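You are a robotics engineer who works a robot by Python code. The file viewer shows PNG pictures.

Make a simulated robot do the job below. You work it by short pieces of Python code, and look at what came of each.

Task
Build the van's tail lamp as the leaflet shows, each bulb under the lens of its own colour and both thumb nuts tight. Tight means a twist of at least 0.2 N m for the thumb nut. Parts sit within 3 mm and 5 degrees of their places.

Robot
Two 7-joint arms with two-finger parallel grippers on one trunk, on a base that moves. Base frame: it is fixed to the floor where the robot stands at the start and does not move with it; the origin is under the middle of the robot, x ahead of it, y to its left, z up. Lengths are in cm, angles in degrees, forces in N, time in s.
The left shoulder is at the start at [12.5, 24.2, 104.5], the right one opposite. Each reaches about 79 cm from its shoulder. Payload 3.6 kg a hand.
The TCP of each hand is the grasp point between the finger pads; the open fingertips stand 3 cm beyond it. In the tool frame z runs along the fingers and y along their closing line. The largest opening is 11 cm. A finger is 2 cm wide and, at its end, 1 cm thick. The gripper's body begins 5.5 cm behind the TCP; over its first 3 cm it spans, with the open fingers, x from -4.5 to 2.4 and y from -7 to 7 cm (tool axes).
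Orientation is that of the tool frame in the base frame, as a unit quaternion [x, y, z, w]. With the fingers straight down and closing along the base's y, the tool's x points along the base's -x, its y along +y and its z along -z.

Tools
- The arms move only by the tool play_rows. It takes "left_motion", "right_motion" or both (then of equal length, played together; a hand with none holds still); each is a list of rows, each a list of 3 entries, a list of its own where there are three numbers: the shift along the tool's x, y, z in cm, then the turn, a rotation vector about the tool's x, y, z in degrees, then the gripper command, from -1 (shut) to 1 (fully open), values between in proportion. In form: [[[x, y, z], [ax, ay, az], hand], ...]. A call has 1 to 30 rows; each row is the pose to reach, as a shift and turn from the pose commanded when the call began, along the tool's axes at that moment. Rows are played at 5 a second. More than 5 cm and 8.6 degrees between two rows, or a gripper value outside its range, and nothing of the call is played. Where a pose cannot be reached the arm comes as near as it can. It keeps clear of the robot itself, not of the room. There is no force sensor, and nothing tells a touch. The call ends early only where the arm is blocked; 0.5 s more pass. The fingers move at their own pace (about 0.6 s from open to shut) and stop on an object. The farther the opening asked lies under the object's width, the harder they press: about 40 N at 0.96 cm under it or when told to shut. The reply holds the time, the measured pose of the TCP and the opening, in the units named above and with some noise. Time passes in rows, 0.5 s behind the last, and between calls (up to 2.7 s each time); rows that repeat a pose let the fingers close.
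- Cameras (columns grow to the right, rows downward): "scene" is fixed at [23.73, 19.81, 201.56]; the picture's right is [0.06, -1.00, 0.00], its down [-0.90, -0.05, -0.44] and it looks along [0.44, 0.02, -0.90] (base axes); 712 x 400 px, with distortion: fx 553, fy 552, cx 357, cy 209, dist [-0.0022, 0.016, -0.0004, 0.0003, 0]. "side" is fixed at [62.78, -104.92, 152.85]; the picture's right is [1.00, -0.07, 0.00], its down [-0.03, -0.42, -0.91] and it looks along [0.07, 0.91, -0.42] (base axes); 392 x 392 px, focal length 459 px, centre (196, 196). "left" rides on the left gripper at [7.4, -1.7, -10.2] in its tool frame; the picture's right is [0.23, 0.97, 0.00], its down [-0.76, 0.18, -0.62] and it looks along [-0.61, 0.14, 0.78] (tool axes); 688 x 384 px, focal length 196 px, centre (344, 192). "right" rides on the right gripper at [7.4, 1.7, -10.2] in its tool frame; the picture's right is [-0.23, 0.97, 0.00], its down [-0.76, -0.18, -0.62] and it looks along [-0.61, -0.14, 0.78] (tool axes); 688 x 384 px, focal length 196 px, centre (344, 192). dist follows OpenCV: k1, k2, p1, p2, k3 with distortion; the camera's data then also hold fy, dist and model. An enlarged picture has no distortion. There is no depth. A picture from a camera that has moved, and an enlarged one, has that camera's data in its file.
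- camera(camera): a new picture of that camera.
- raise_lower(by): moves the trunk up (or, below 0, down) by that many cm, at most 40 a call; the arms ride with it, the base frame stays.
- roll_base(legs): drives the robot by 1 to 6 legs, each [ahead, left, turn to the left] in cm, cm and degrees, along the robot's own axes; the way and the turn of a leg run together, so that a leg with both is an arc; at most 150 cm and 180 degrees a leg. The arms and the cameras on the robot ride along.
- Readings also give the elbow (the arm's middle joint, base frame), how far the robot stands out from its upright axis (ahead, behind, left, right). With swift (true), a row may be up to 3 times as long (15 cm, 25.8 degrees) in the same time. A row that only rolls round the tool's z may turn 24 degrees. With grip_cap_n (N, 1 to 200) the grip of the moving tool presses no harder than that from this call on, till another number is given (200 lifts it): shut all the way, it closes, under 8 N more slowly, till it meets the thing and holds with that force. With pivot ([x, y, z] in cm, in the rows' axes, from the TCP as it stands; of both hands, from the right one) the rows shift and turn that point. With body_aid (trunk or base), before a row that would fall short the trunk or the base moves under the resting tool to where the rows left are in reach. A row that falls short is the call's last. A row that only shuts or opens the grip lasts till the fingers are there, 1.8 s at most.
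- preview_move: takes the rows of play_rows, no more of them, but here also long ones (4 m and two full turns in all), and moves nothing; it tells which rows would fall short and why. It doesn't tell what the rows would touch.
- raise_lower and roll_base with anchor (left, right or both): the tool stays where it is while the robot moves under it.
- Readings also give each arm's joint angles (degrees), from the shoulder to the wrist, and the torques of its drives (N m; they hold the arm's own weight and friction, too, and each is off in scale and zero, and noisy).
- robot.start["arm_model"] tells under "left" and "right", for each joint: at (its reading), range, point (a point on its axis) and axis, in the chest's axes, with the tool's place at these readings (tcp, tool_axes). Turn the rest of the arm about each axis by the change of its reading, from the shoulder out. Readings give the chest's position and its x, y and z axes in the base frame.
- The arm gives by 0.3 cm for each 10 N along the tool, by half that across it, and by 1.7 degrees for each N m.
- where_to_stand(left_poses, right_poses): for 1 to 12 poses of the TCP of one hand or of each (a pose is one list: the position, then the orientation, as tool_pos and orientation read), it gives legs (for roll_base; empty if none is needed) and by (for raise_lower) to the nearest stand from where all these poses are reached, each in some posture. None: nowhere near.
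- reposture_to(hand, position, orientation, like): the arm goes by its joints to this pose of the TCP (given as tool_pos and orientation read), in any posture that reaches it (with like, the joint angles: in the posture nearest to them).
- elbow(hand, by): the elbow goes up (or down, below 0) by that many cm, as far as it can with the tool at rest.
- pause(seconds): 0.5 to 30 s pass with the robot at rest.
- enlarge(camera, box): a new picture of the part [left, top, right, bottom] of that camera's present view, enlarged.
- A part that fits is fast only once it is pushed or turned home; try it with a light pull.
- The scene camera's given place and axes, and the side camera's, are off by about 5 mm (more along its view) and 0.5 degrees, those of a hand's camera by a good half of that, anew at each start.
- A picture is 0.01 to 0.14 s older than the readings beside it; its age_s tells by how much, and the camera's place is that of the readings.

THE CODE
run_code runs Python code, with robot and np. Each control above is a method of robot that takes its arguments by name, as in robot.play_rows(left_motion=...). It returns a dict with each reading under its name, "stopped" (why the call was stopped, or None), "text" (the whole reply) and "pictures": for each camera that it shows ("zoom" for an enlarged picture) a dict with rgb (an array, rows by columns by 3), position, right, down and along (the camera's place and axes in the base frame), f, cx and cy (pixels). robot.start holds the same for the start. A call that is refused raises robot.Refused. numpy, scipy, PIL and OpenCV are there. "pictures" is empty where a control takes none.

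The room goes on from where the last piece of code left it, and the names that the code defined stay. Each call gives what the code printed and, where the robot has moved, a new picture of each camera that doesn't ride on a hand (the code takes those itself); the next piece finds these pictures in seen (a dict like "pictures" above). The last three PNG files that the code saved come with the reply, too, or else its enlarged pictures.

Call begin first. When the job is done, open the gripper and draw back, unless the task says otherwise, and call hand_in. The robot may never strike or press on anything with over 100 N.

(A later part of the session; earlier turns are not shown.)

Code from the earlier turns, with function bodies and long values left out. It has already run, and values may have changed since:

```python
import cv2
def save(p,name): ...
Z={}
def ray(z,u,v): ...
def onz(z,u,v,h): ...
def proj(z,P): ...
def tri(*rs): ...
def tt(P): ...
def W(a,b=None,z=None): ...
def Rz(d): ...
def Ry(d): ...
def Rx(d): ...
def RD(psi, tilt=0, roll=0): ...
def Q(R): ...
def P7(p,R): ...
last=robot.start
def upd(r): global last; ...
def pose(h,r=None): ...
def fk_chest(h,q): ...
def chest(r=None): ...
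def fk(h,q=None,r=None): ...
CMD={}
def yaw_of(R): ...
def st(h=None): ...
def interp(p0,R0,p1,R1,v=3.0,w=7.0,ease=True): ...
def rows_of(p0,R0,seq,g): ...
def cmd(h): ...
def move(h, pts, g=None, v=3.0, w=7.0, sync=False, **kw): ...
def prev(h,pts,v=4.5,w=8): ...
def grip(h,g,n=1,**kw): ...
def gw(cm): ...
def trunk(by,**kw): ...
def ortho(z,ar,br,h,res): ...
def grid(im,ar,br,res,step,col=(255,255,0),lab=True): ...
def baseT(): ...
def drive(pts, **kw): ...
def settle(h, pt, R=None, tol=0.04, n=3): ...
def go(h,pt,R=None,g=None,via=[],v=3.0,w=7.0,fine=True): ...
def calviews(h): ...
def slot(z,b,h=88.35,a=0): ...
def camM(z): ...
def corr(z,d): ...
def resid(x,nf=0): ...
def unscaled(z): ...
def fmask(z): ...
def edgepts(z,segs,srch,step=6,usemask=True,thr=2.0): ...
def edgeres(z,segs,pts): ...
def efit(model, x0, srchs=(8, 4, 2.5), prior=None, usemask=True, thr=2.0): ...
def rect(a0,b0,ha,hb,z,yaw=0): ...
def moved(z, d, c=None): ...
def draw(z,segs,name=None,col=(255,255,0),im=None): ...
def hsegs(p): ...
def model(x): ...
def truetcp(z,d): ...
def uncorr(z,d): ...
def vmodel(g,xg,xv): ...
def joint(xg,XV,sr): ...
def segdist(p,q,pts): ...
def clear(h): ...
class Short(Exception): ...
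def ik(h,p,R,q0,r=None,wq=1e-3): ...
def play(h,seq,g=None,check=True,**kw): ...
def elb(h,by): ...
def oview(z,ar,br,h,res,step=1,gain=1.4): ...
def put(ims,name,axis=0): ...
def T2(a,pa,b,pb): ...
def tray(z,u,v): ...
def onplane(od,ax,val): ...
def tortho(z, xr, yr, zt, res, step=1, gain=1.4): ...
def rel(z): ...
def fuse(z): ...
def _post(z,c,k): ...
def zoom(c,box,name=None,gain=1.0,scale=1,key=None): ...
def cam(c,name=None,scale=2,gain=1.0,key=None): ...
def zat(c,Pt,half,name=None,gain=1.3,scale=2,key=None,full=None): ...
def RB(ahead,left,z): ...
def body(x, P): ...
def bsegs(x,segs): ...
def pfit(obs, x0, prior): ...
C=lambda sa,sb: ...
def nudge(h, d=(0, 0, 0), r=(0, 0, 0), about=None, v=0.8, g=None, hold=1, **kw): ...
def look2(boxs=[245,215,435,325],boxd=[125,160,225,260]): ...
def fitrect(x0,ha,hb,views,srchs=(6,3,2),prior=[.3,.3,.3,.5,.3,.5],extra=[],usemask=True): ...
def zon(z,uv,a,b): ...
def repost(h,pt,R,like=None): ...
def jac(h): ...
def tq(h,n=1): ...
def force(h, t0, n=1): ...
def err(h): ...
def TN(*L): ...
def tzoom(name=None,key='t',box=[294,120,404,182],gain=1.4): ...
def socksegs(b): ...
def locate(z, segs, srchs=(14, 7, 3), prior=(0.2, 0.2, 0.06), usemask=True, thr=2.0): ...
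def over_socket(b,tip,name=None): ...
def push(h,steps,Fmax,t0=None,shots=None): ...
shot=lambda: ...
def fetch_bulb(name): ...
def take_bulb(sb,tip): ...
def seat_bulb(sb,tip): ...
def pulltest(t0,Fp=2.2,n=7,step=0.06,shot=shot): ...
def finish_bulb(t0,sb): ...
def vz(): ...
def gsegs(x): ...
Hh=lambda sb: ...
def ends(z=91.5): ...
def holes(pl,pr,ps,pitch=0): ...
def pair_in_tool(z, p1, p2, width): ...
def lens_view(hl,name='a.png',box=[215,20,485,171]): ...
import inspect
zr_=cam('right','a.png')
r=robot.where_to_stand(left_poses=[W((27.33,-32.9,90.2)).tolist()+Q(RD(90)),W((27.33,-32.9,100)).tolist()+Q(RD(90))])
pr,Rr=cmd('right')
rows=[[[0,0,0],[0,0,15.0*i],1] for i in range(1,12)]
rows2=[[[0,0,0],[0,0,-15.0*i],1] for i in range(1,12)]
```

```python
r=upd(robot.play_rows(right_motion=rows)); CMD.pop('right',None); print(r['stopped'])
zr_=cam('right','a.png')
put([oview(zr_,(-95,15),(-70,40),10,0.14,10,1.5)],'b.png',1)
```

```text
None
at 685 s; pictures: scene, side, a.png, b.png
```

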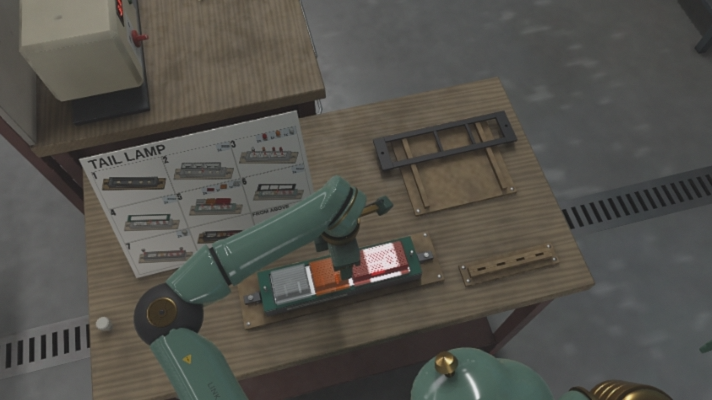

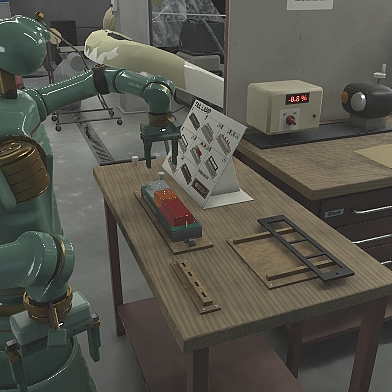

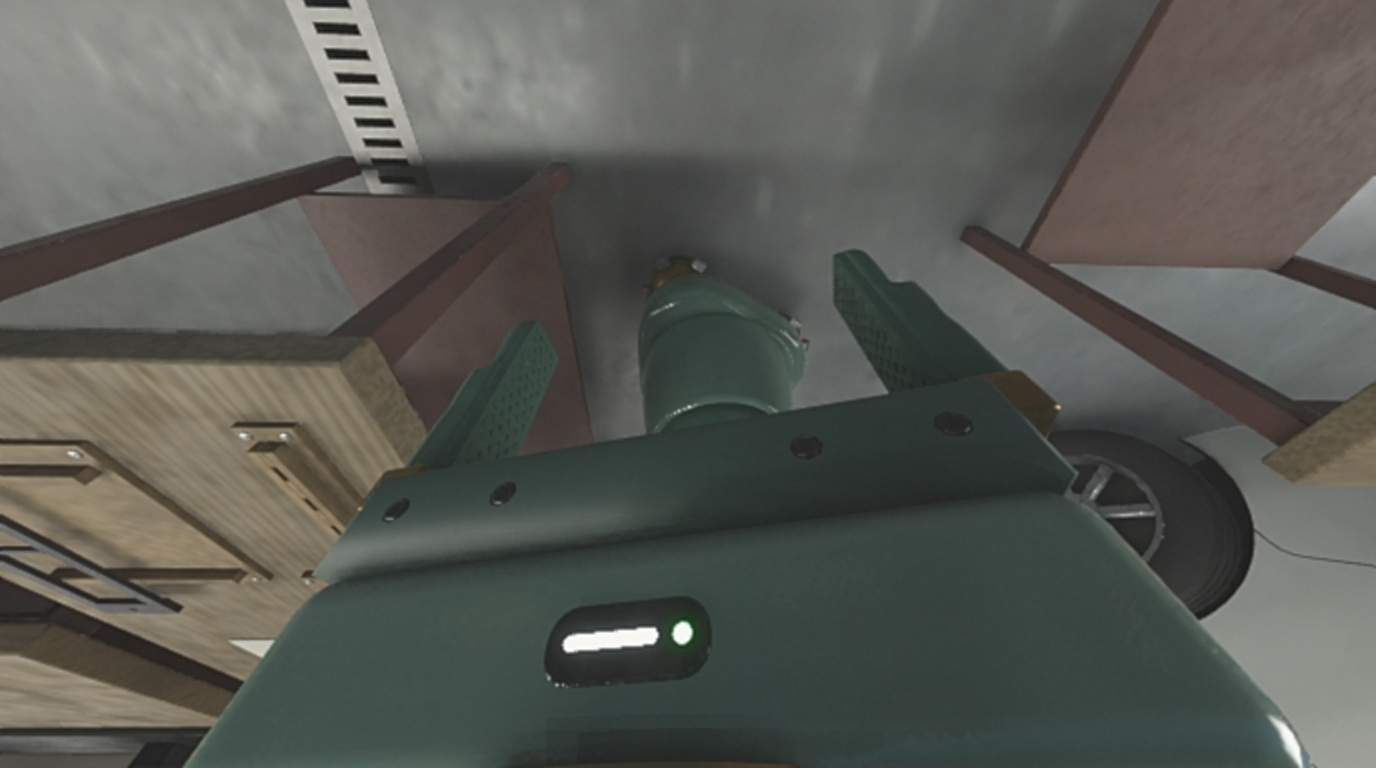

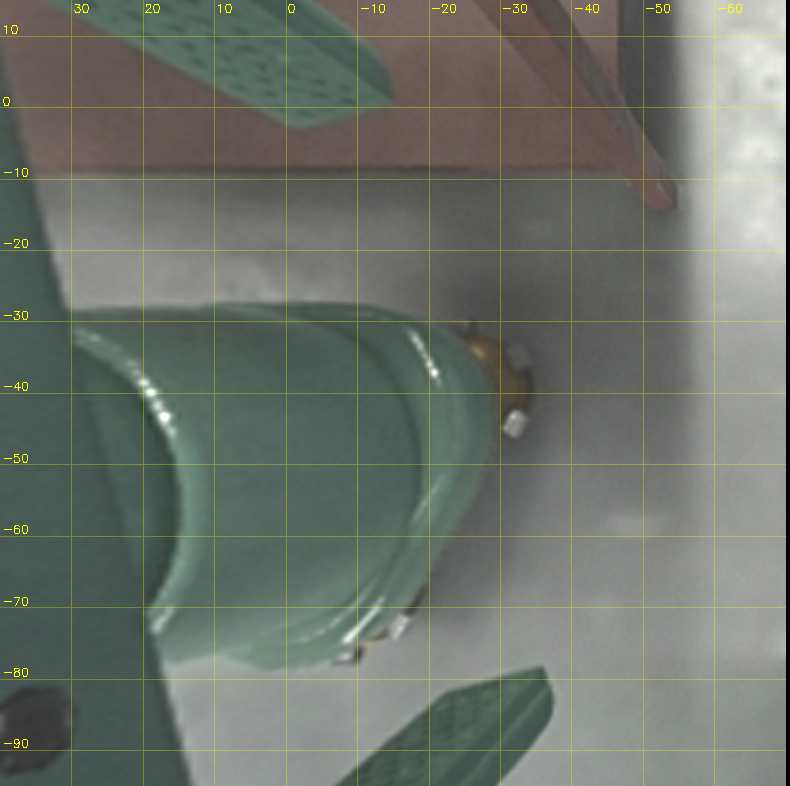

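```python
drive([(-47,-48,0),(-47,-48,-35)])
trunk(-7)
st('left'); clear('left')
for psi in (90,270):
    q=np.array(last['left_joint angles']); q[6]=-70 if psi==90 else 110
    for pt in ((27.33,-32.9,90.0),(27.33,-32.9,99),(0,0,99),(0,0,92.7)):
        qq,e=ik('left',W(pt),RD(psi),q); print(psi,pt,np.round(qq),round(e,2))
```

```text
base [-47.  -47.  -35.8]
left T [ -4.51 -67.89  99.28] yaw 54.2 z [ 0.01  0.   -1.  ] w 6.98 q [119.4, 26.5, -98.0, 105.6, -108.3, 103.8, -45.0] elb [  4.42 -40.29 119.62]
left axis-to-leaflet: upper 48.7 fore 48.7 hand 72.7 wrist [ -4.61 -67.9  118.39] shoulder [-25.17 -33.11 111.59]
90 (27.33, -32.9, 90.0) [ 112.   69. -109.   70. -113.   98.  -84.] 0.0
90 (27.33, -32.9, 99) [ 126.   68. -112.   69. -119.  113.  -92.] 0.0
90 (0, 0, 99) [  90.  139.  -78.  103. -117.  112. -126.] 0.0
90 (0, 0, 92.7) [  94.  138.  -90.  104. -116.  101. -120.] 0.0
270 (27.33, -32.9, 90.0) [ 112.   69. -109.   70. -113.   98.   96.] 0.0
270 (27.33, -32.9, 99) [ 126.   68. -112.   69. -119.  113.   88.] 0.0
270 (0, 0, 99) [  90.  139.  -78.  103. -117.  112.   54.] 0.0
270 (0, 0, 92.7) [  94.  138.  -90.  104. -116.  101.   60.] 0.0
at 691 s; pictures: scene, side
```

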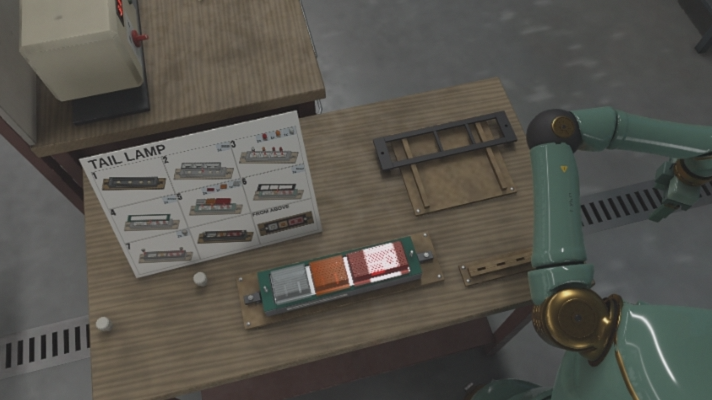

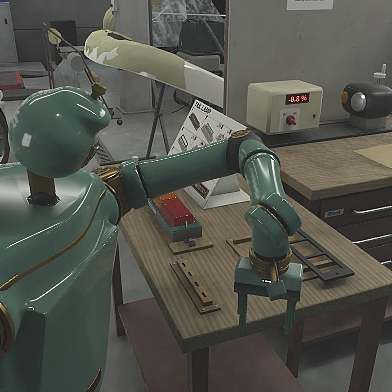

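```python
zl0=zat('scene',(0,0,90.5),100,'b.png',1.4,2,key='lamp0')
go('left',(27.33,-32.9,104),RD(90),via=[((5,-55,104),RD(75))],g=1,v=3); st('left')
z1=cam('left','a.png'); Z['bz1']=z1
```

```text
left T [ 27.29 -33.05 104.25] yaw 89.8 z [ 0.    0.01 -1.  ] w 10.97 q [134.8, 65.1, -116.7, 66.3, -121.1, 121.1, -96.8] elb [  2.09 -19.07 118.83]
at 698 s; pictures: scene, side, b.png, a.png
```

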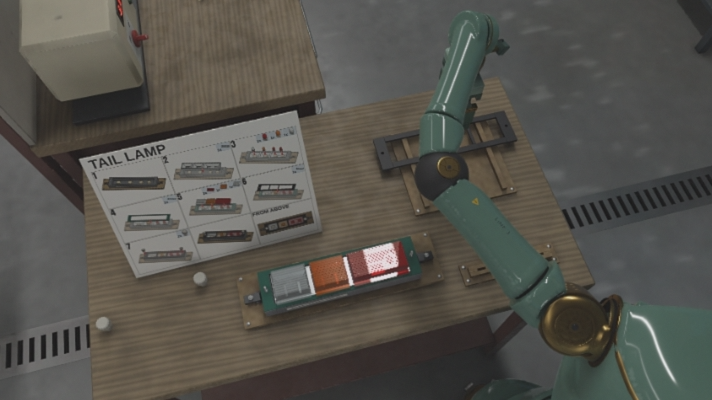

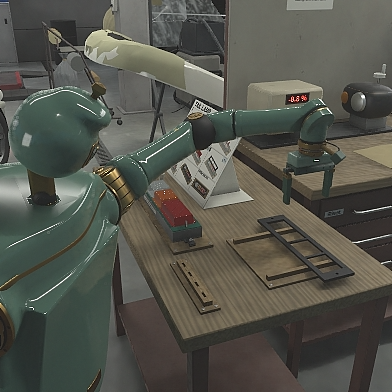

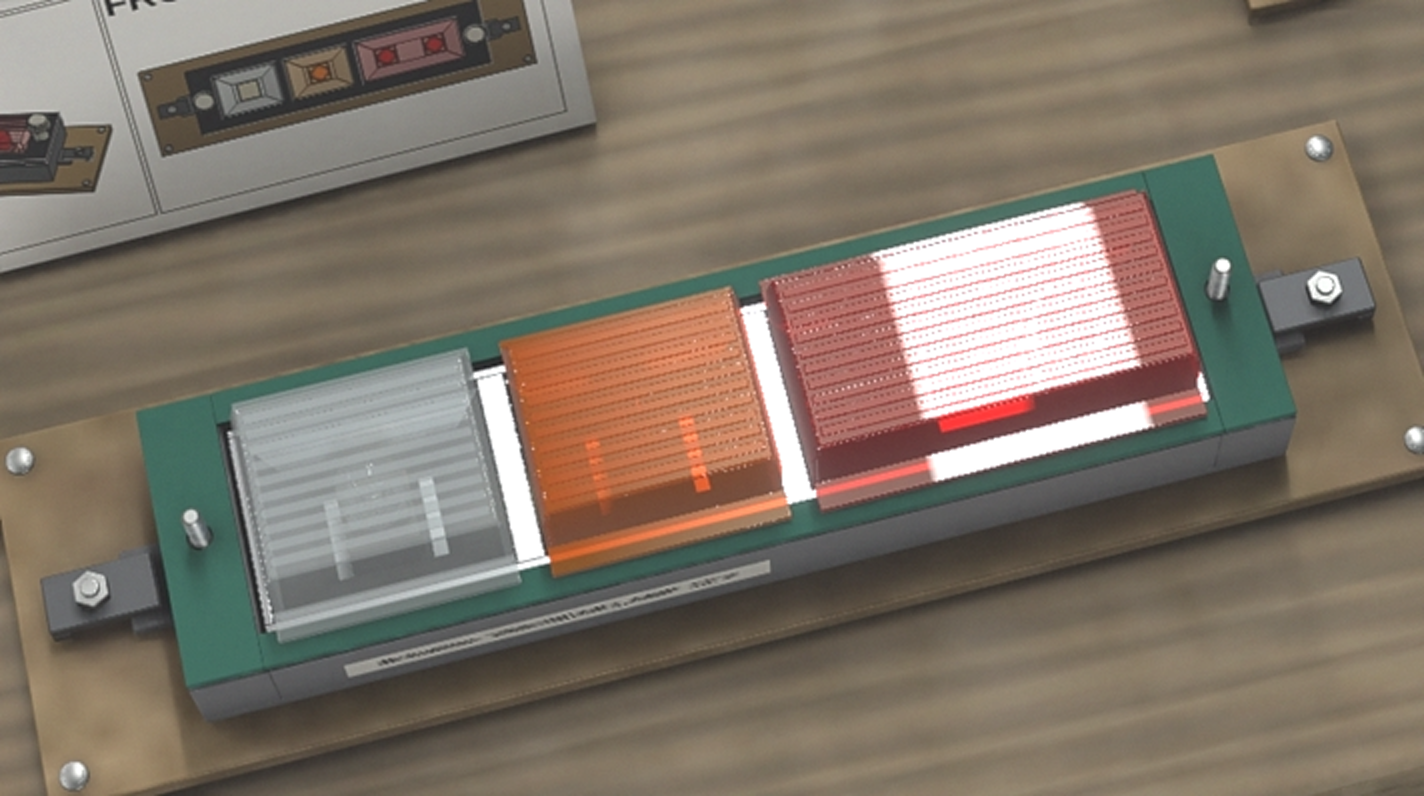

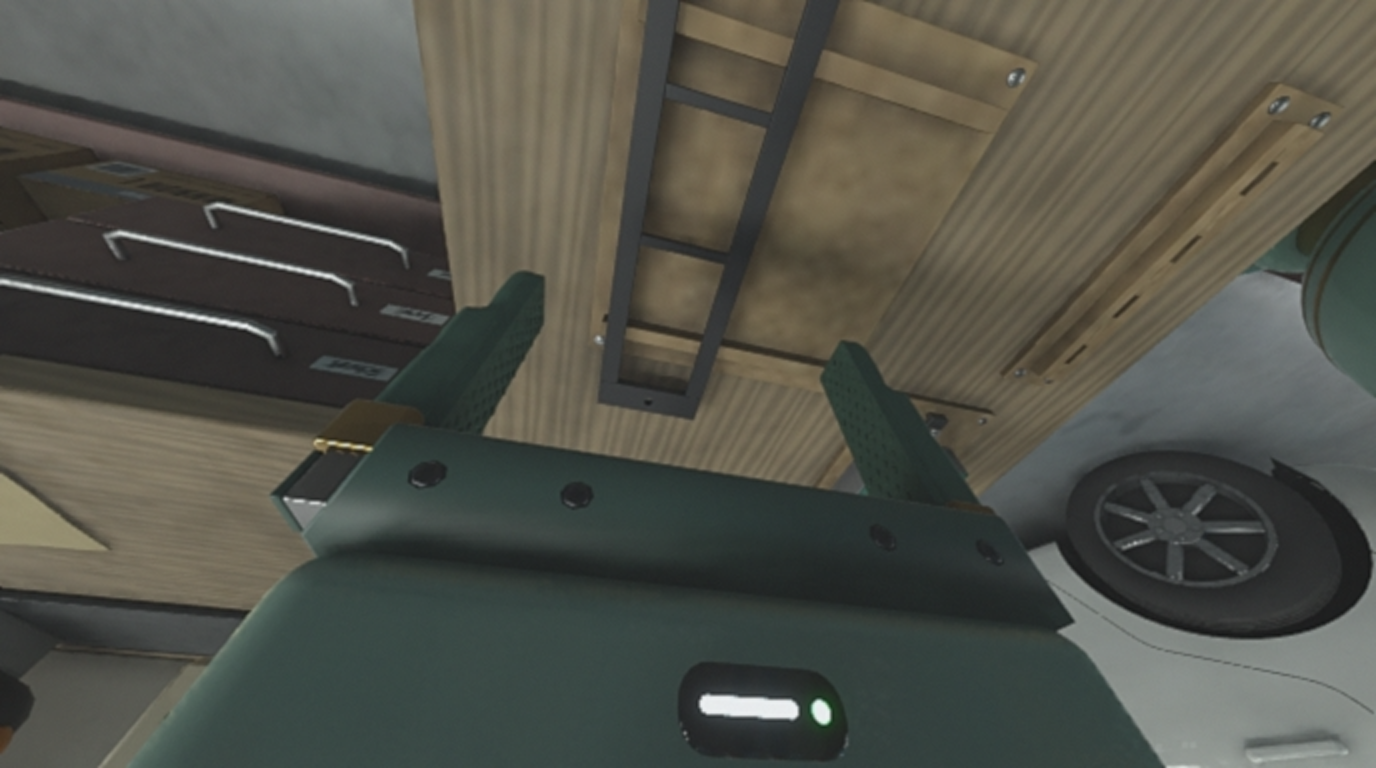

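```python
za=zoom('left',[220,0,600,212],None,1.3,1,key='bz1z')
i1=oview(za,(21,34),(-45,-14),87.65,0.022,1,2.0)
go('left',(27.33,-32.9,95),RD(90),v=1.5); st('left')
zb=zoom('left',[200,0,560,200],None,1.3,1,key='bz2z')
i2=oview(zb,(21,34),(-45,-14),87.65,0.022,1,2.0)
put([i1,i2],'a.png',0)
zs=zat('side',(27.33,-43,87.5),33,'b.png',1.7,2,key='bzs')
```

```text
left T [ 27.39 -32.91  94.87] yaw 90.0 z [ 0.01  0.01 -1.  ] w 10.97 q [121.8, 68.8, -113.3, 70.8, -115.6, 105.8, -87.1] elb [  2.12 -18.26 114.81]
at 701 s; pictures: scene, side, a.png, b.png
```

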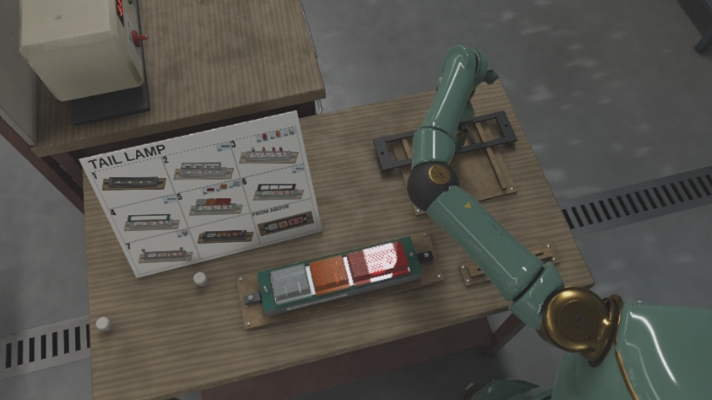

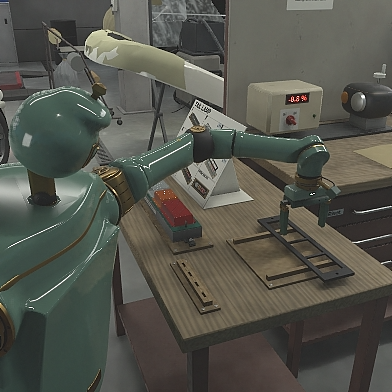

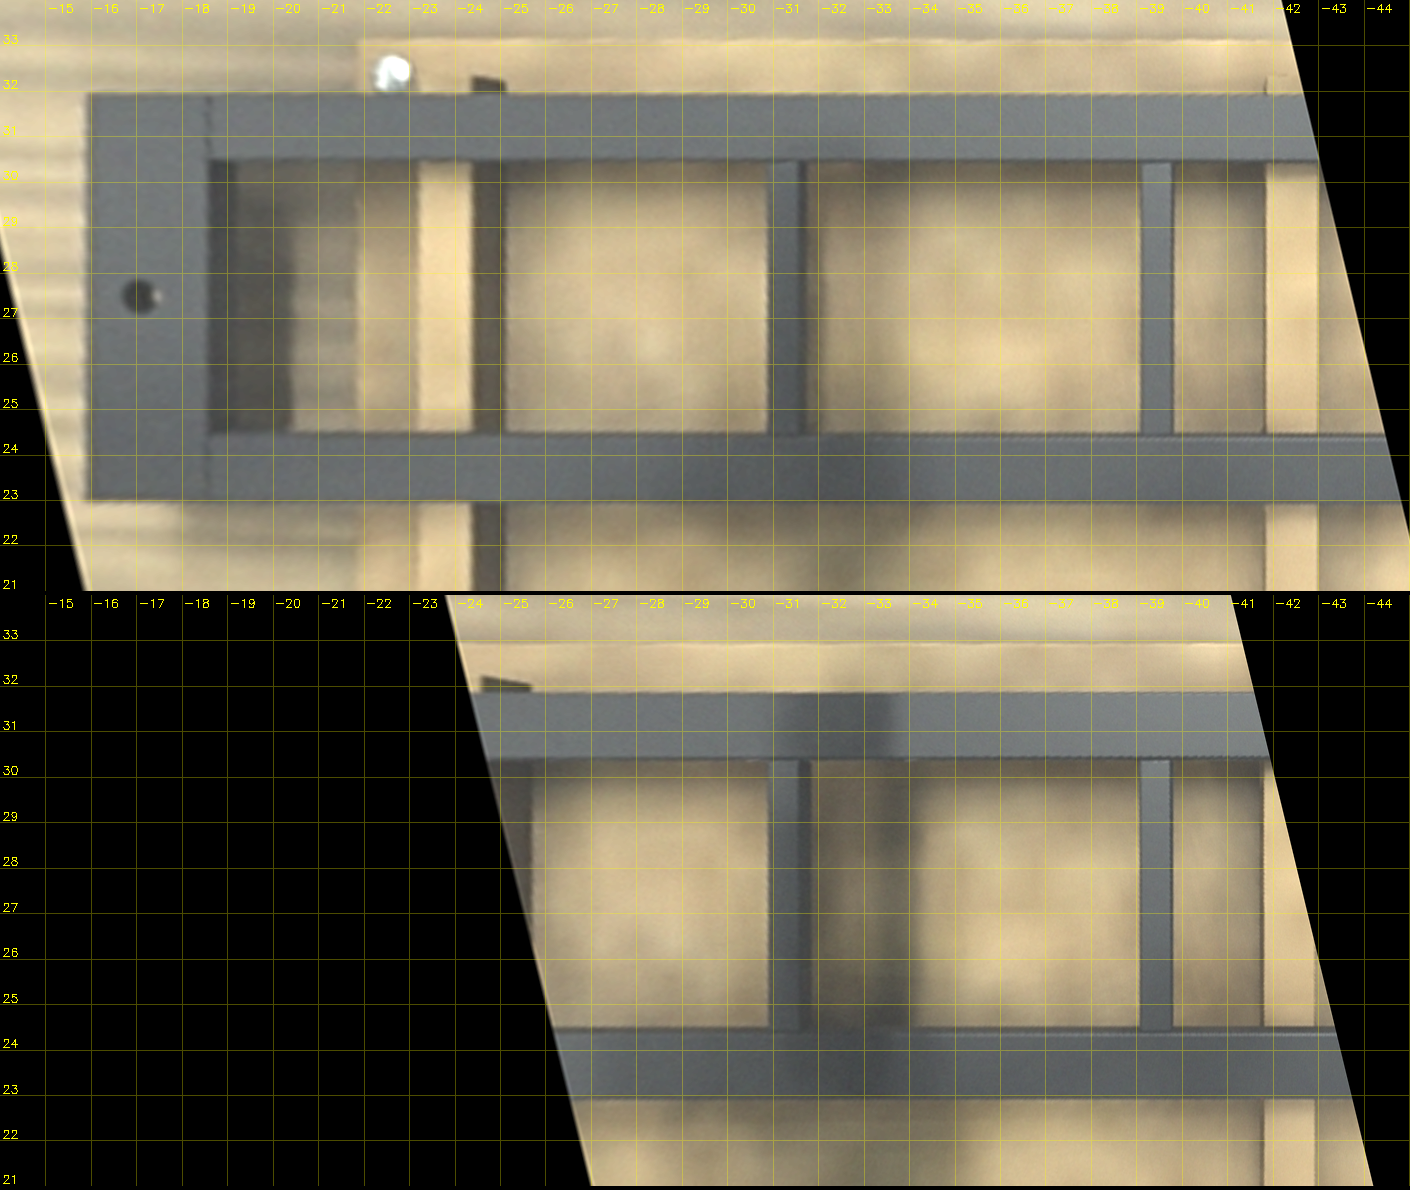

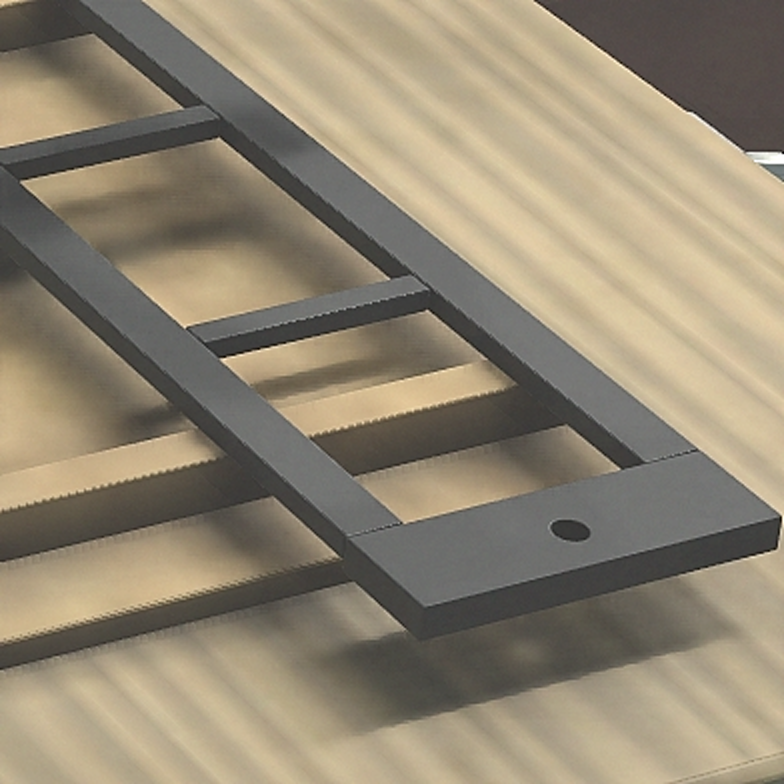

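```python
go('left',(27.42,-32.93,91.5),RD(90),v=1.0); 
go('left',(27.42,-32.93,90.08),RD(90),v=0.5); st('left'); print(err('left'))
zb=zoom('left',[200,0,560,230],'a.png',1.6,2,key='bz3z')
zs=zat('side',(27.33,-33,88.5),25,'b.png',1.7,2,key='bzs')
```

```text
left T [ 27.51 -32.93  90.07] yaw 89.9 z [-0. -0. -1.] w 10.97 q [114.8, 68.3, -113.7, 69.6, -110.3, 96.2, -83.6] elb [  2.22 -18.45 113.36]
[ 0.09  0.   -0.01]
at 706 s; pictures: scene, side, a.png, b.png
```

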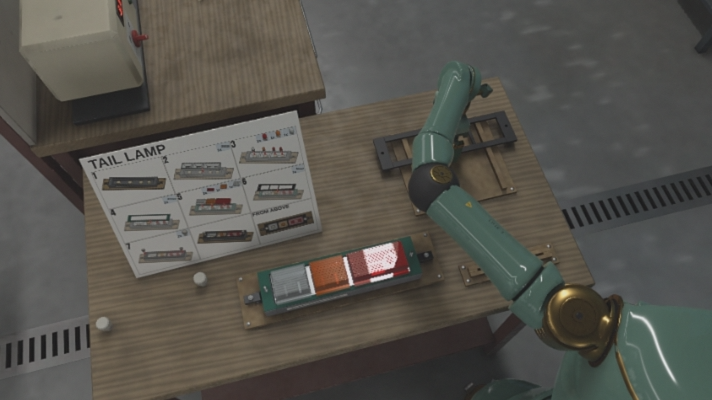

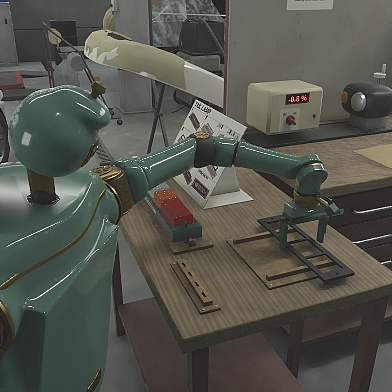

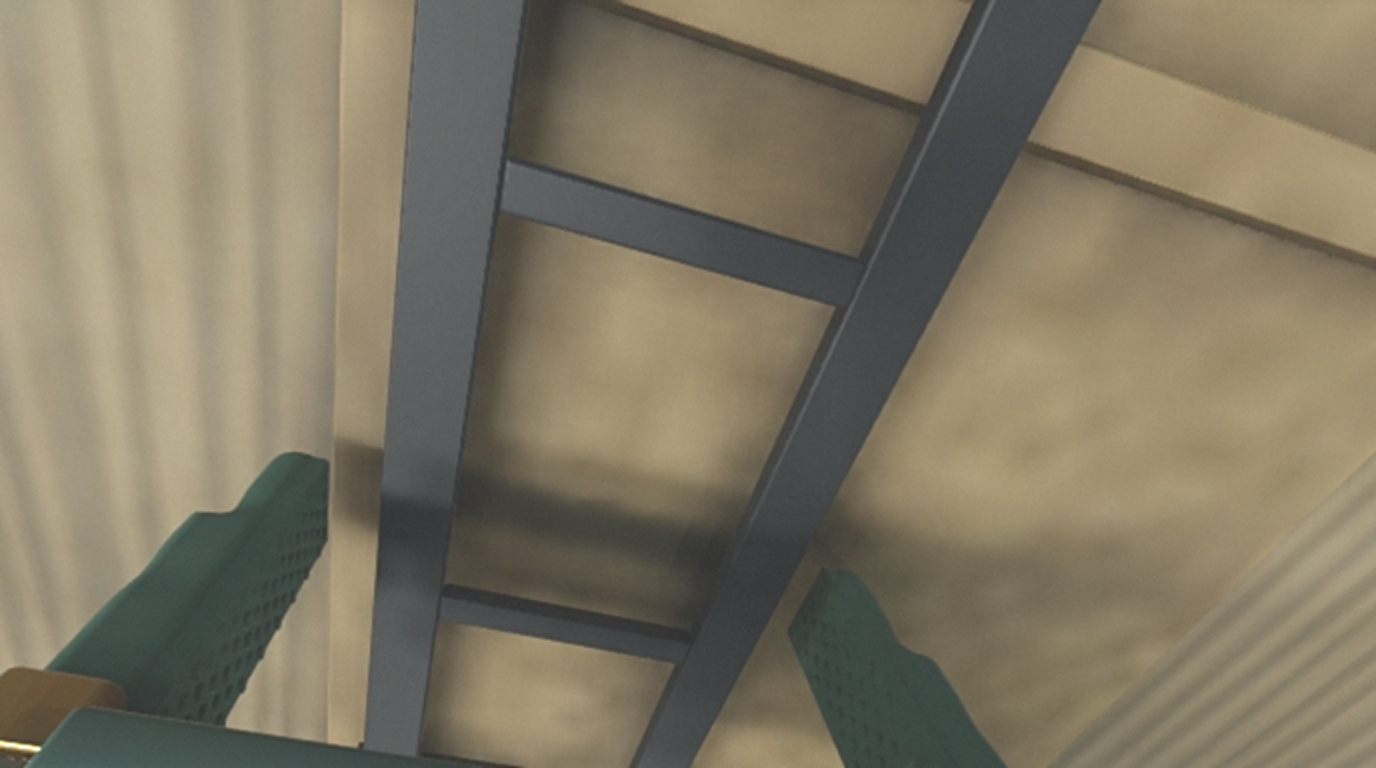

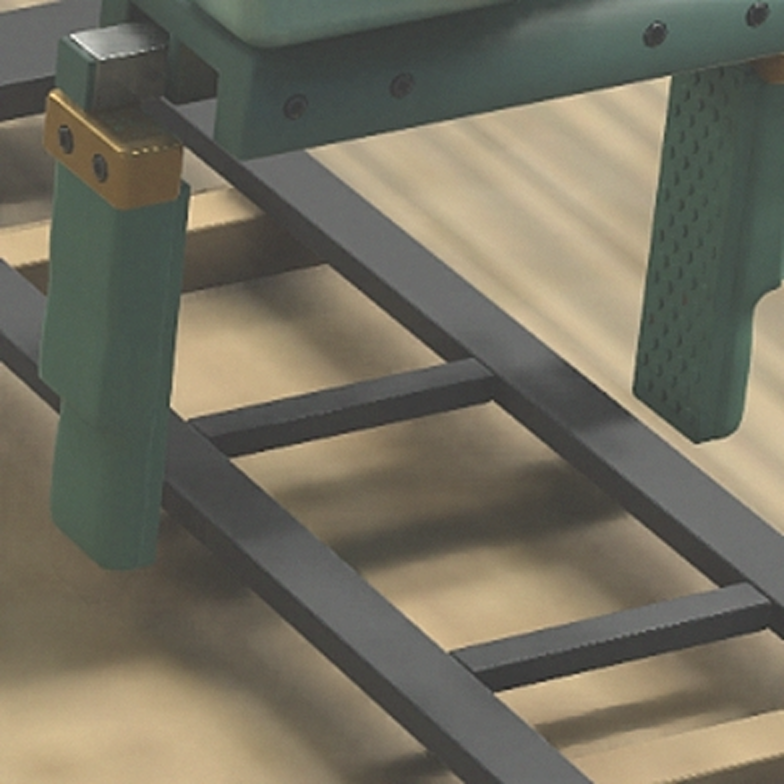

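```python
f1,f2=pair_in_tool(zb,(402,215),(1001,196+0),8.93) if False else (None,None)
grip('left',gw(9.7),3,grip_cap_n=20)
zb=zoom('left',[200,0,560,230],None,1.6,2,key='bz3z')
im=tortho(zb,(-4,9),(-7,7),2.43,0.016,1,2.2)
zs=zat('side',(27.33,-33,88.5),25,None,1.7,2,key='bzs')
put([im,zs['im']],'a.png',1)
```

```text
at 707 s; pictures: scene, side, a.png
```

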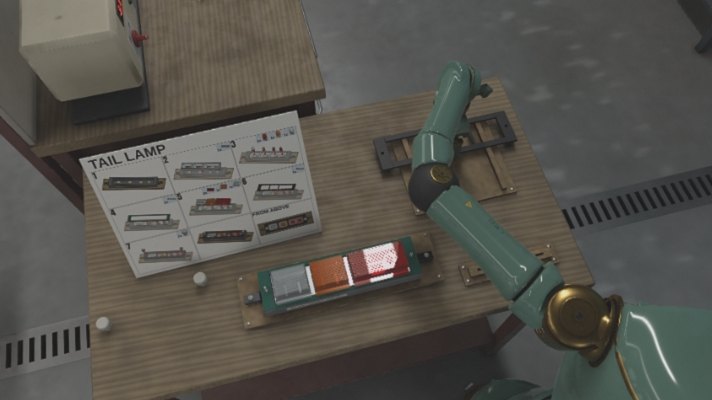

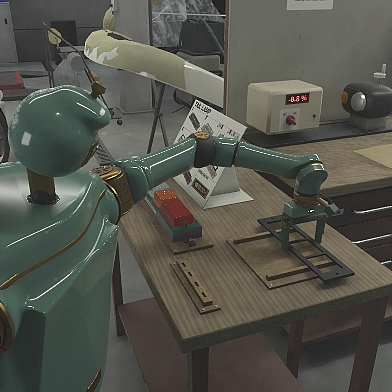

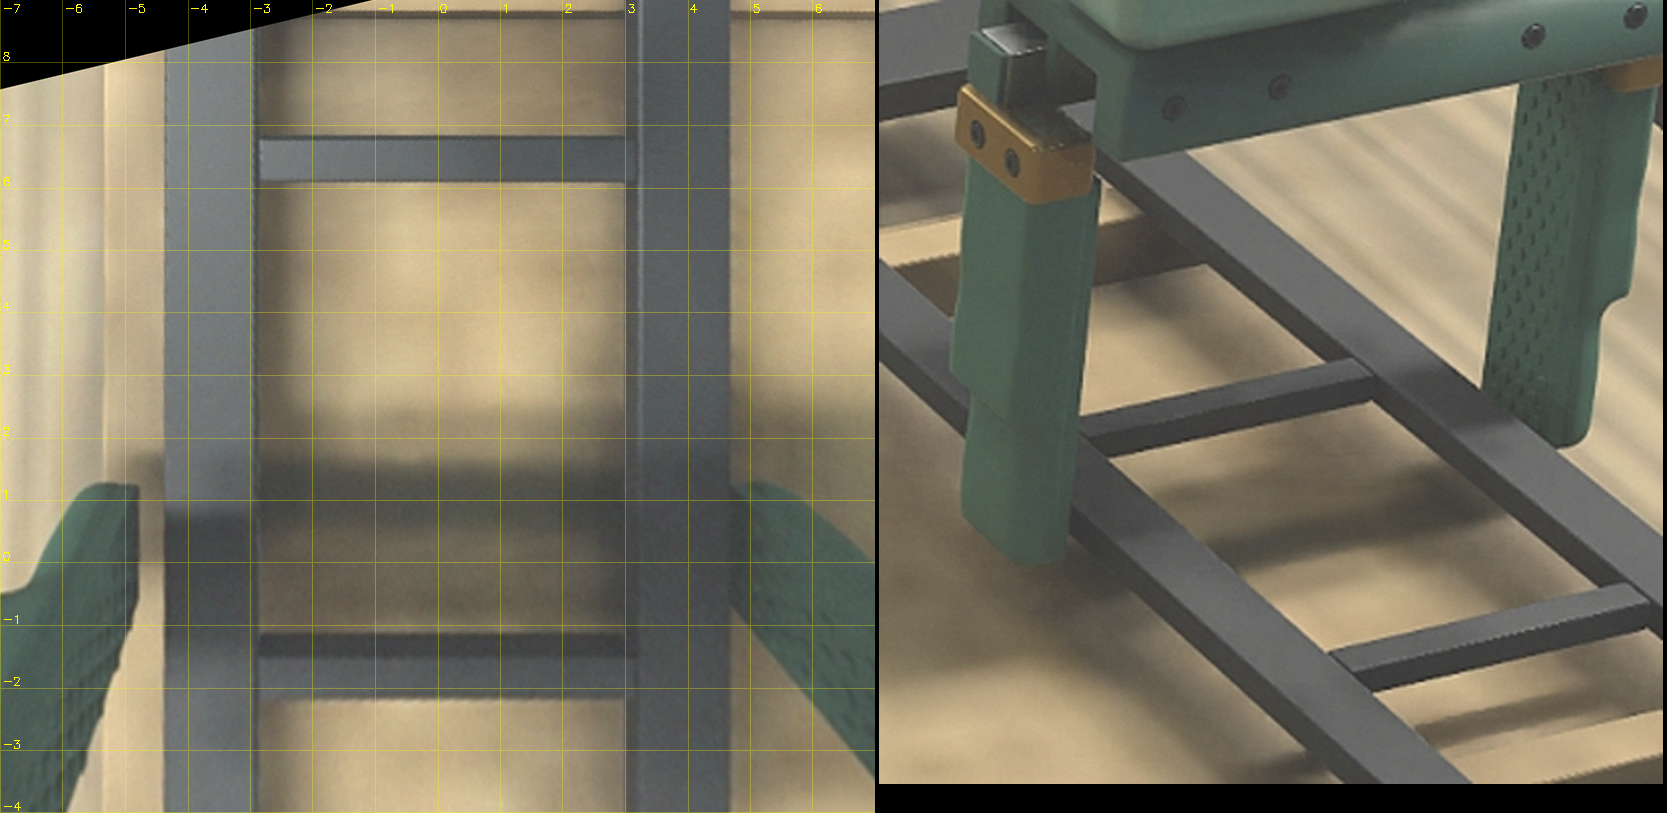

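```python
nudge('left',(-0.11,0,0.1),v=0.2)
grip('left',-1,6,grip_cap_n=20); st('left')
zb=zoom('left',[200,0,560,230],None,1.6,2,key='bz4z'); i1=tortho(zb,(-4,9),(-6,6),2.38,0.016,1,2.2)
nudge('left',(0,0,1.5),v=0.4); st('left')
zb=zoom('left',[200,0,560,230],None,1.6,2,key='bz5z'); i2=tortho(zb,(-4,9),(-6,6),2.38,0.016,1,2.2)
put([i1,i2],'a.png',1)
zs=zat('side',(27.33,-33,88.5),60,'b.png',1.7,2,key='bzs')
```

```text
left T [ 27.29 -32.98  90.16] yaw 90.0 z [-0. -0. -1.] w 8.92 q [115.0, 68.6, -113.7, 70.3, -110.6, 96.4, -83.3] elb [  2.39 -18.48 113.45]
left T [ 27.32 -32.85  91.71] yaw 90.0 z [-0. -0. -1.] w 8.92 q [117.3, 68.8, -113.8, 70.6, -111.9, 99.2, -84.4] elb [  2.59 -18.49 114.1 ]
at 711 s; pictures: scene, side, a.png, b.png
```

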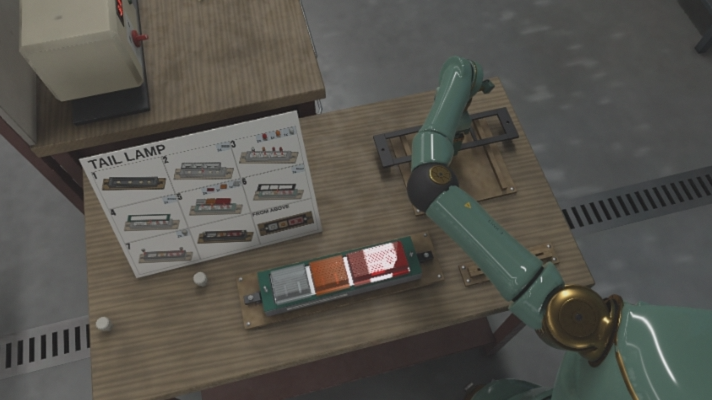

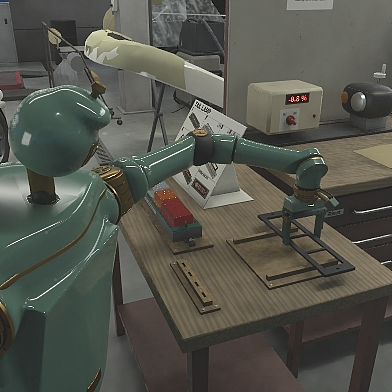

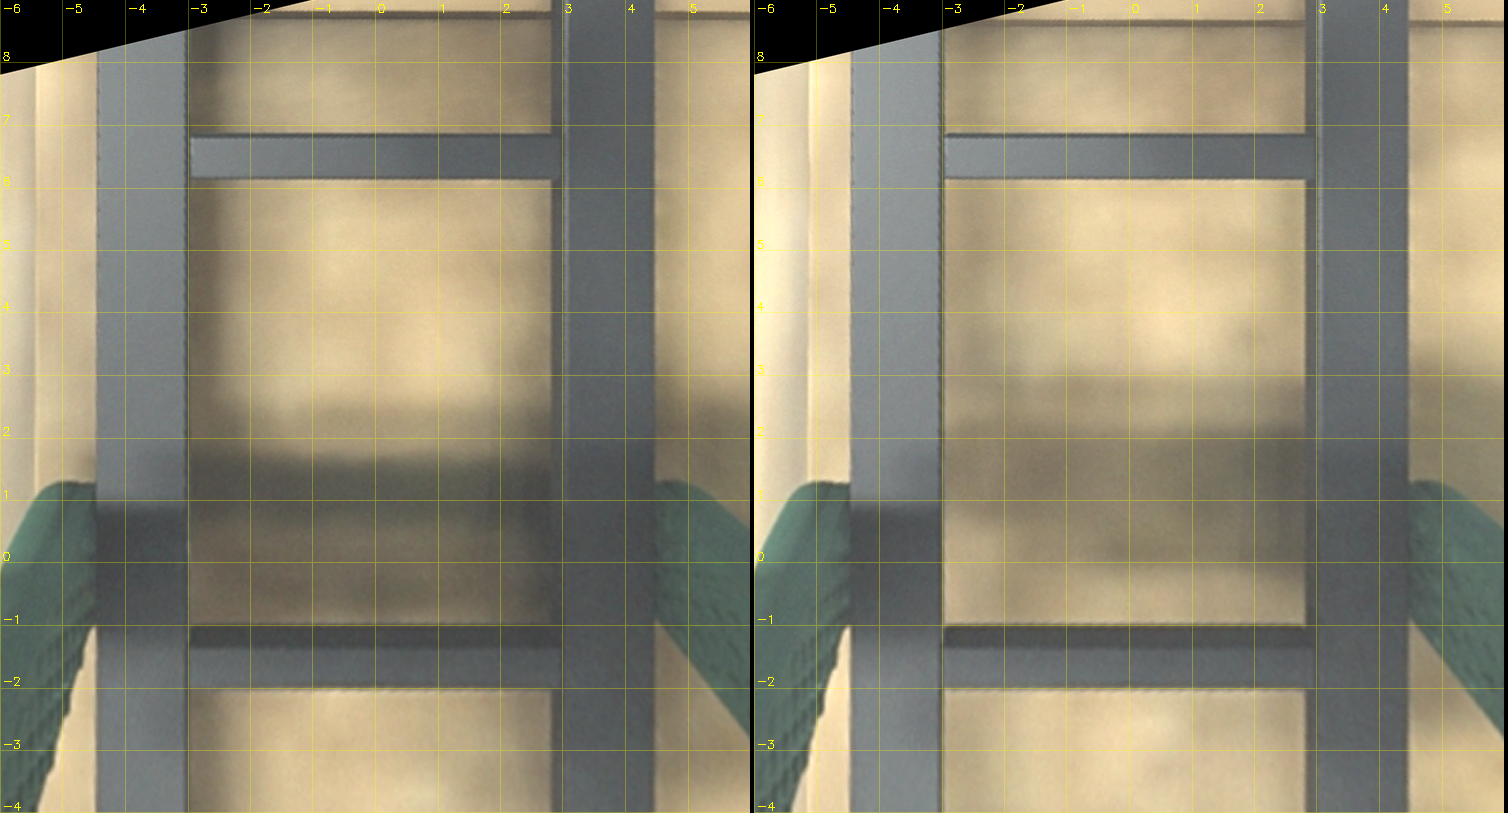

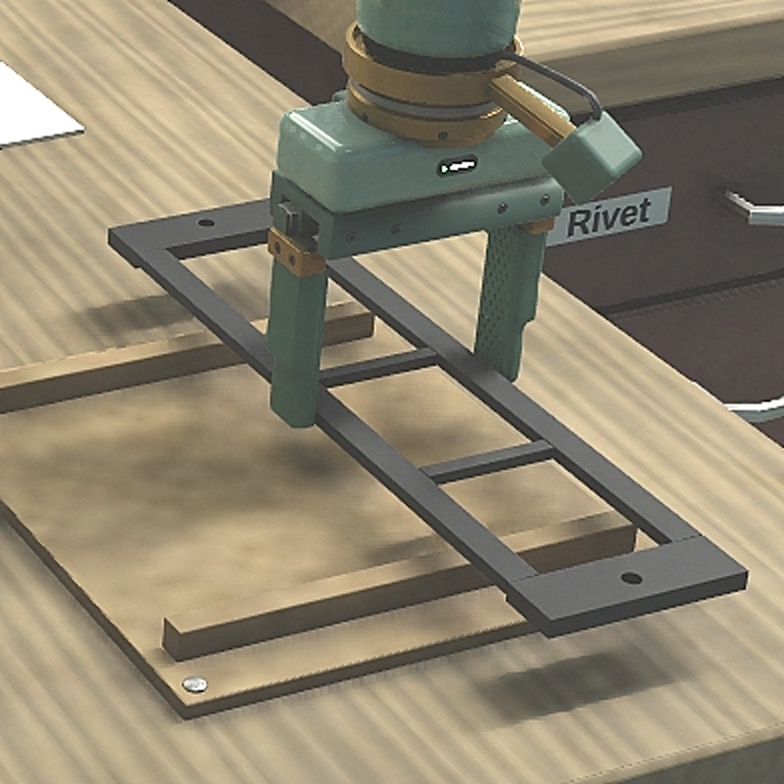

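```python
go('left',(27.3,-32.9,99.5),RD(90),v=1.5,fine=False)
go('left',(12,-33,99.5),RD(90),v=2,fine=False)
go('left',(12,-33,99.5),RD(270),via=[((12,-33,99.5),RD(150)),((12,-33,99.5),RD(210))],w=5,fine=False); st('left')
zb=zoom('left',[200,0,560,230],None,1.6,2,key='bz6z'); i2=tortho(zb,(-4,9),(-6,6),2.38,0.016,1,2.2); put([i2],'a.png',1)
```

```text
left T [ 11.92 -32.95  99.51] yaw -90.2 z [-0.01 -0.   -1.  ] w 8.92 q [122.0, 89.2, -96.6, 113.6, -129.4, 127.3, 105.4] elb [ -4.15  -9.86 112.36]
at 722 s; pictures: scene, side, a.png
```

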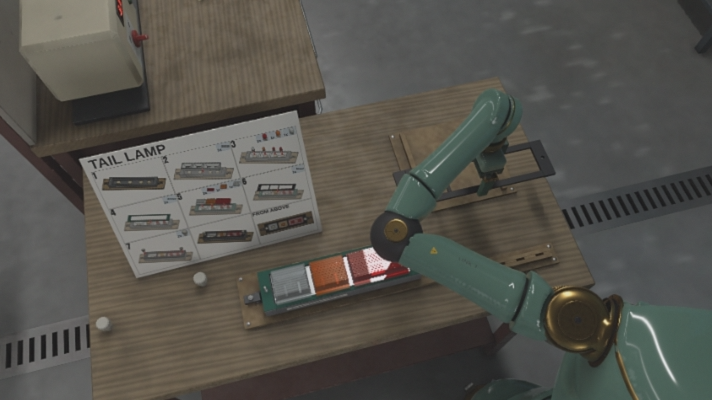

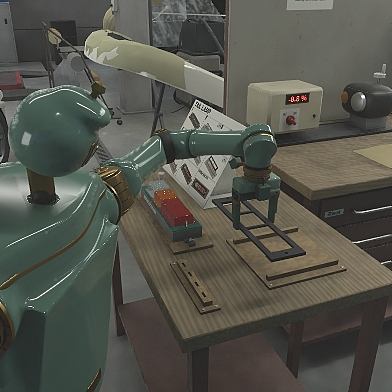

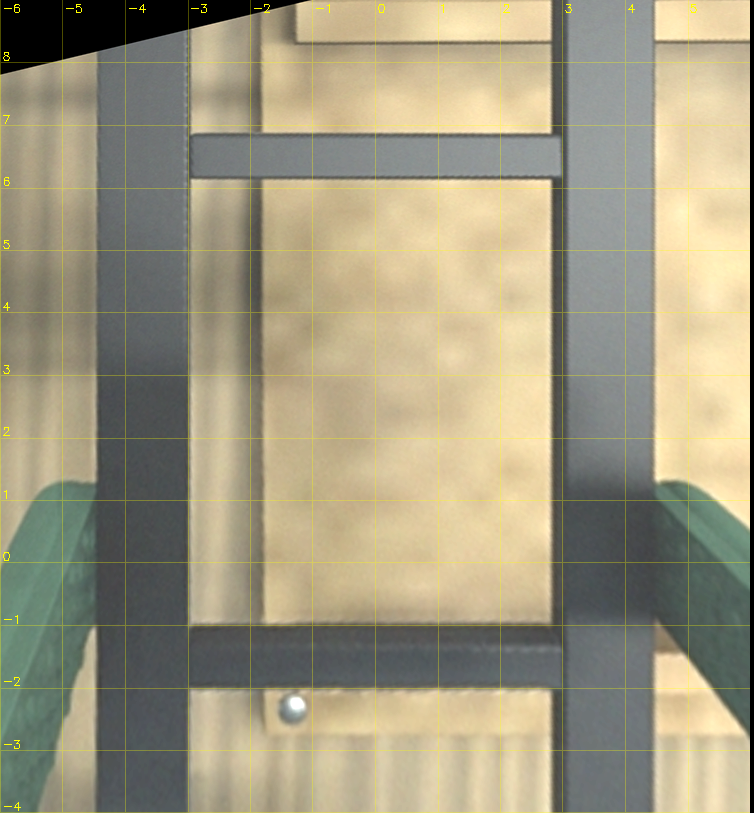

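```python
go('left',(-0.05,0.1,99.5),RD(270),via=[((0,-20,99.5),RD(270))],v=2); 
go('left',(-0.05,0.1,96.2),RD(270),v=1.0); st('left'); clear('left')
zl,zr,sl,sr=ends()
zb=zoom('left',[200,0,560,230],'b.png',1.4,2,key='bz7z')
```

```text
left T [-0.15  0.22 96.12] yaw -89.7 z [ 0.  0. -1.] w 8.92 q [105.4, 138.0, -84.0, 103.9, -132.3, 121.6, 49.9] elb [-29.08  -2.33 110.83]
left axis-to-leaflet: upper 48.9 fore 26.3 hand 16.7 wrist [ -0.4    0.16 114.98] shoulder [-25.25 -33.07 111.64]
at 732 s; pictures: scene, side, a.png, b.png
```

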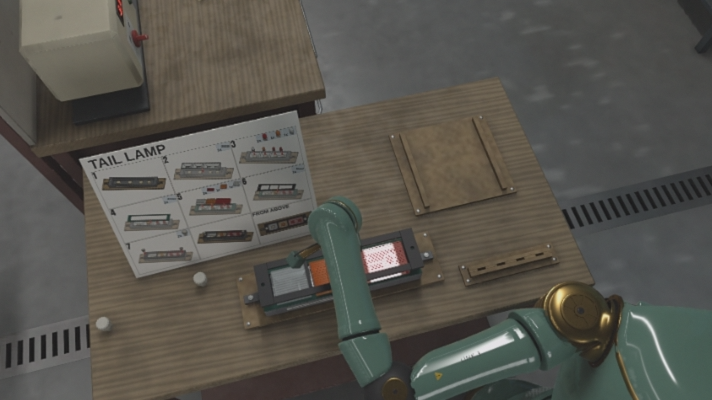

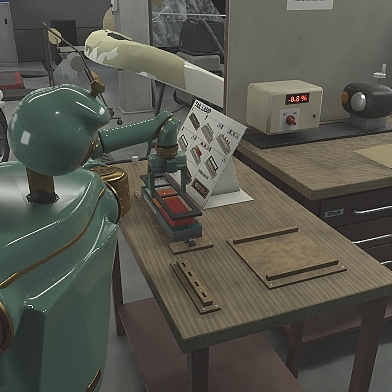

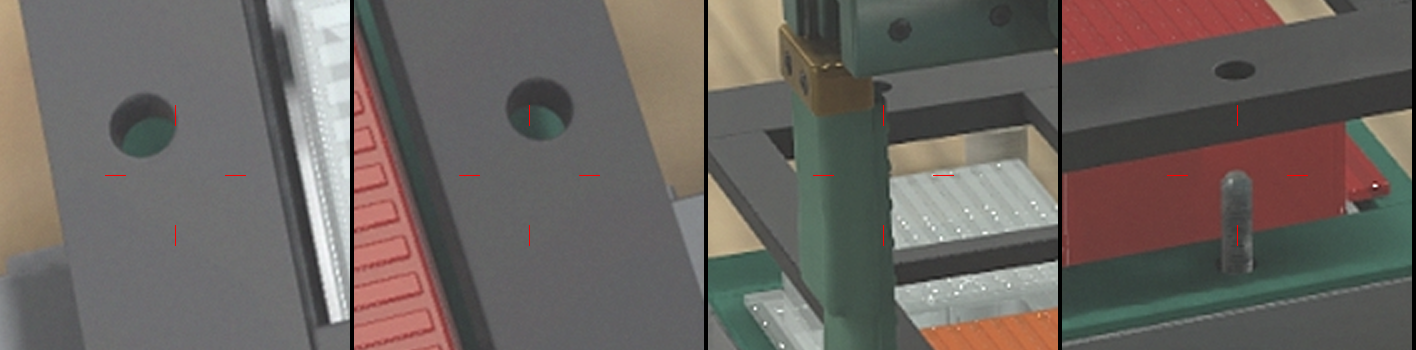

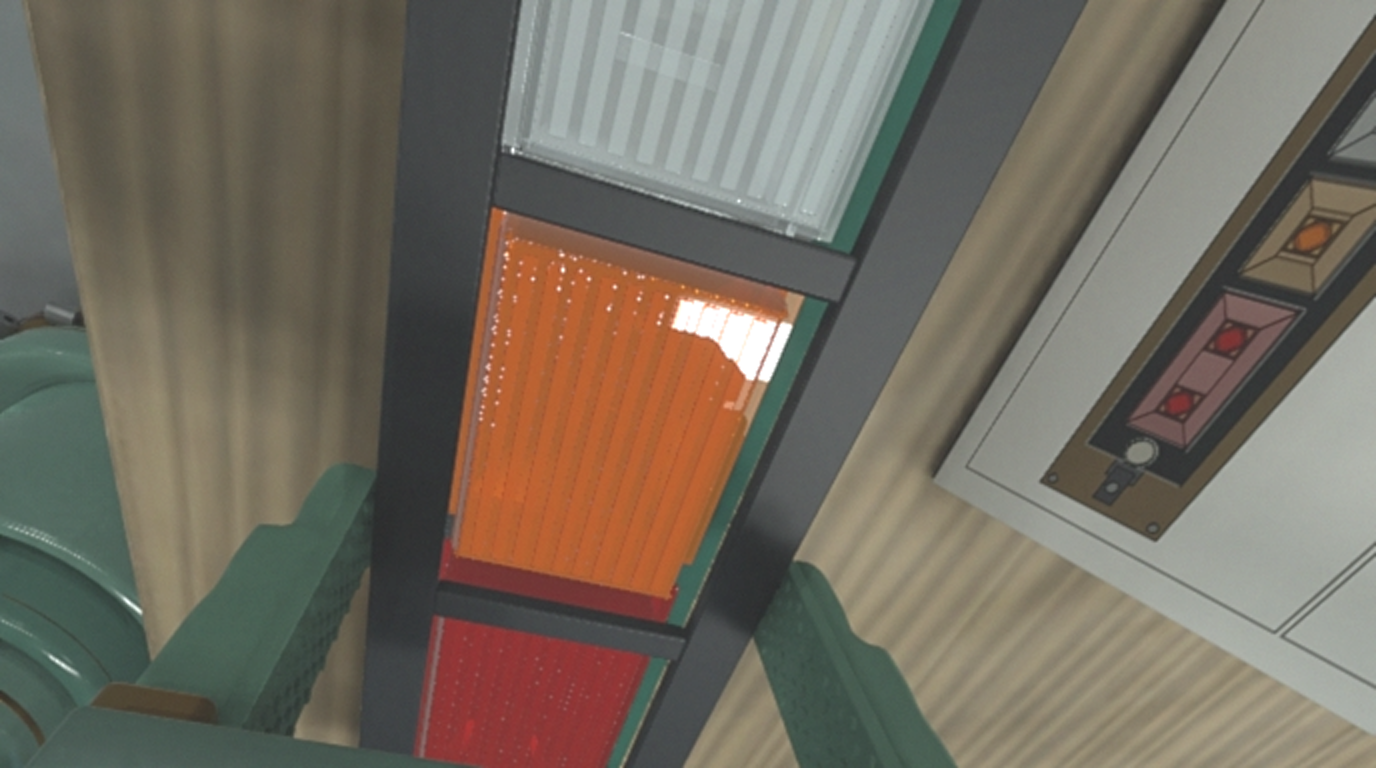

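```python
print('studs (scene)',tt(onz(zl0,191,516,91.5)),tt(onz(zl0,1222,264,91.5)), 'side R',tt(tri(ray(zl0,1222,264),ray(sr,*(sr['c0']+(175,177))))[0]))
Pl,Pr=holes((143,125),(185,109),(173,70))
def bez_view(name='a.png'):
    z=zoom('left',[260,20,480,190],None,1.4,2,key='bv'); p,Rm=z['tcp']; zt=92.2; res=0.012; ar=(-4.5,4.5); br=(-4.5,9)
    im=oview(z,ar,br,zt,res,.5,1.4)
    def P(x,y): 
        q=tt(p+Rm@np.array([x,y,2.88])); return (int(round((br[1]-q[1])/res)),int(round((ar[1]-q[0])/res)))
    for x0,x1 in((6.81,12),(-1.345,6.135),(-8,-2.015)):
        pts=[P(x0,-3.015),P(x1,-3.015),P(x1,3.015),P(x0,3.015)]
        for i in range(4): cv2.line(im,pts[i],pts[(i+1)%4],(0,0,255),1)
    print('bezel centre',tt(p+Rm@np.array([-0.12,0,2.88])),'yaw %.2f'%(yaw_of(Rm)+90))
    put([im],name,1); return z
zv=bez_view()
```

```text
studs (scene) [ 0.02 15.73 91.5 ] [  0.04 -15.77  91.5 ] side R [  0.01 -15.76  91.53]
left [-0.06 15.8  93.74] right [  0.02 -15.68  93.74] [0.01, 0.01]
bezel centre [-0.02  0.06 93.19] yaw 0.25
at 732 s; pictures: a.png
```

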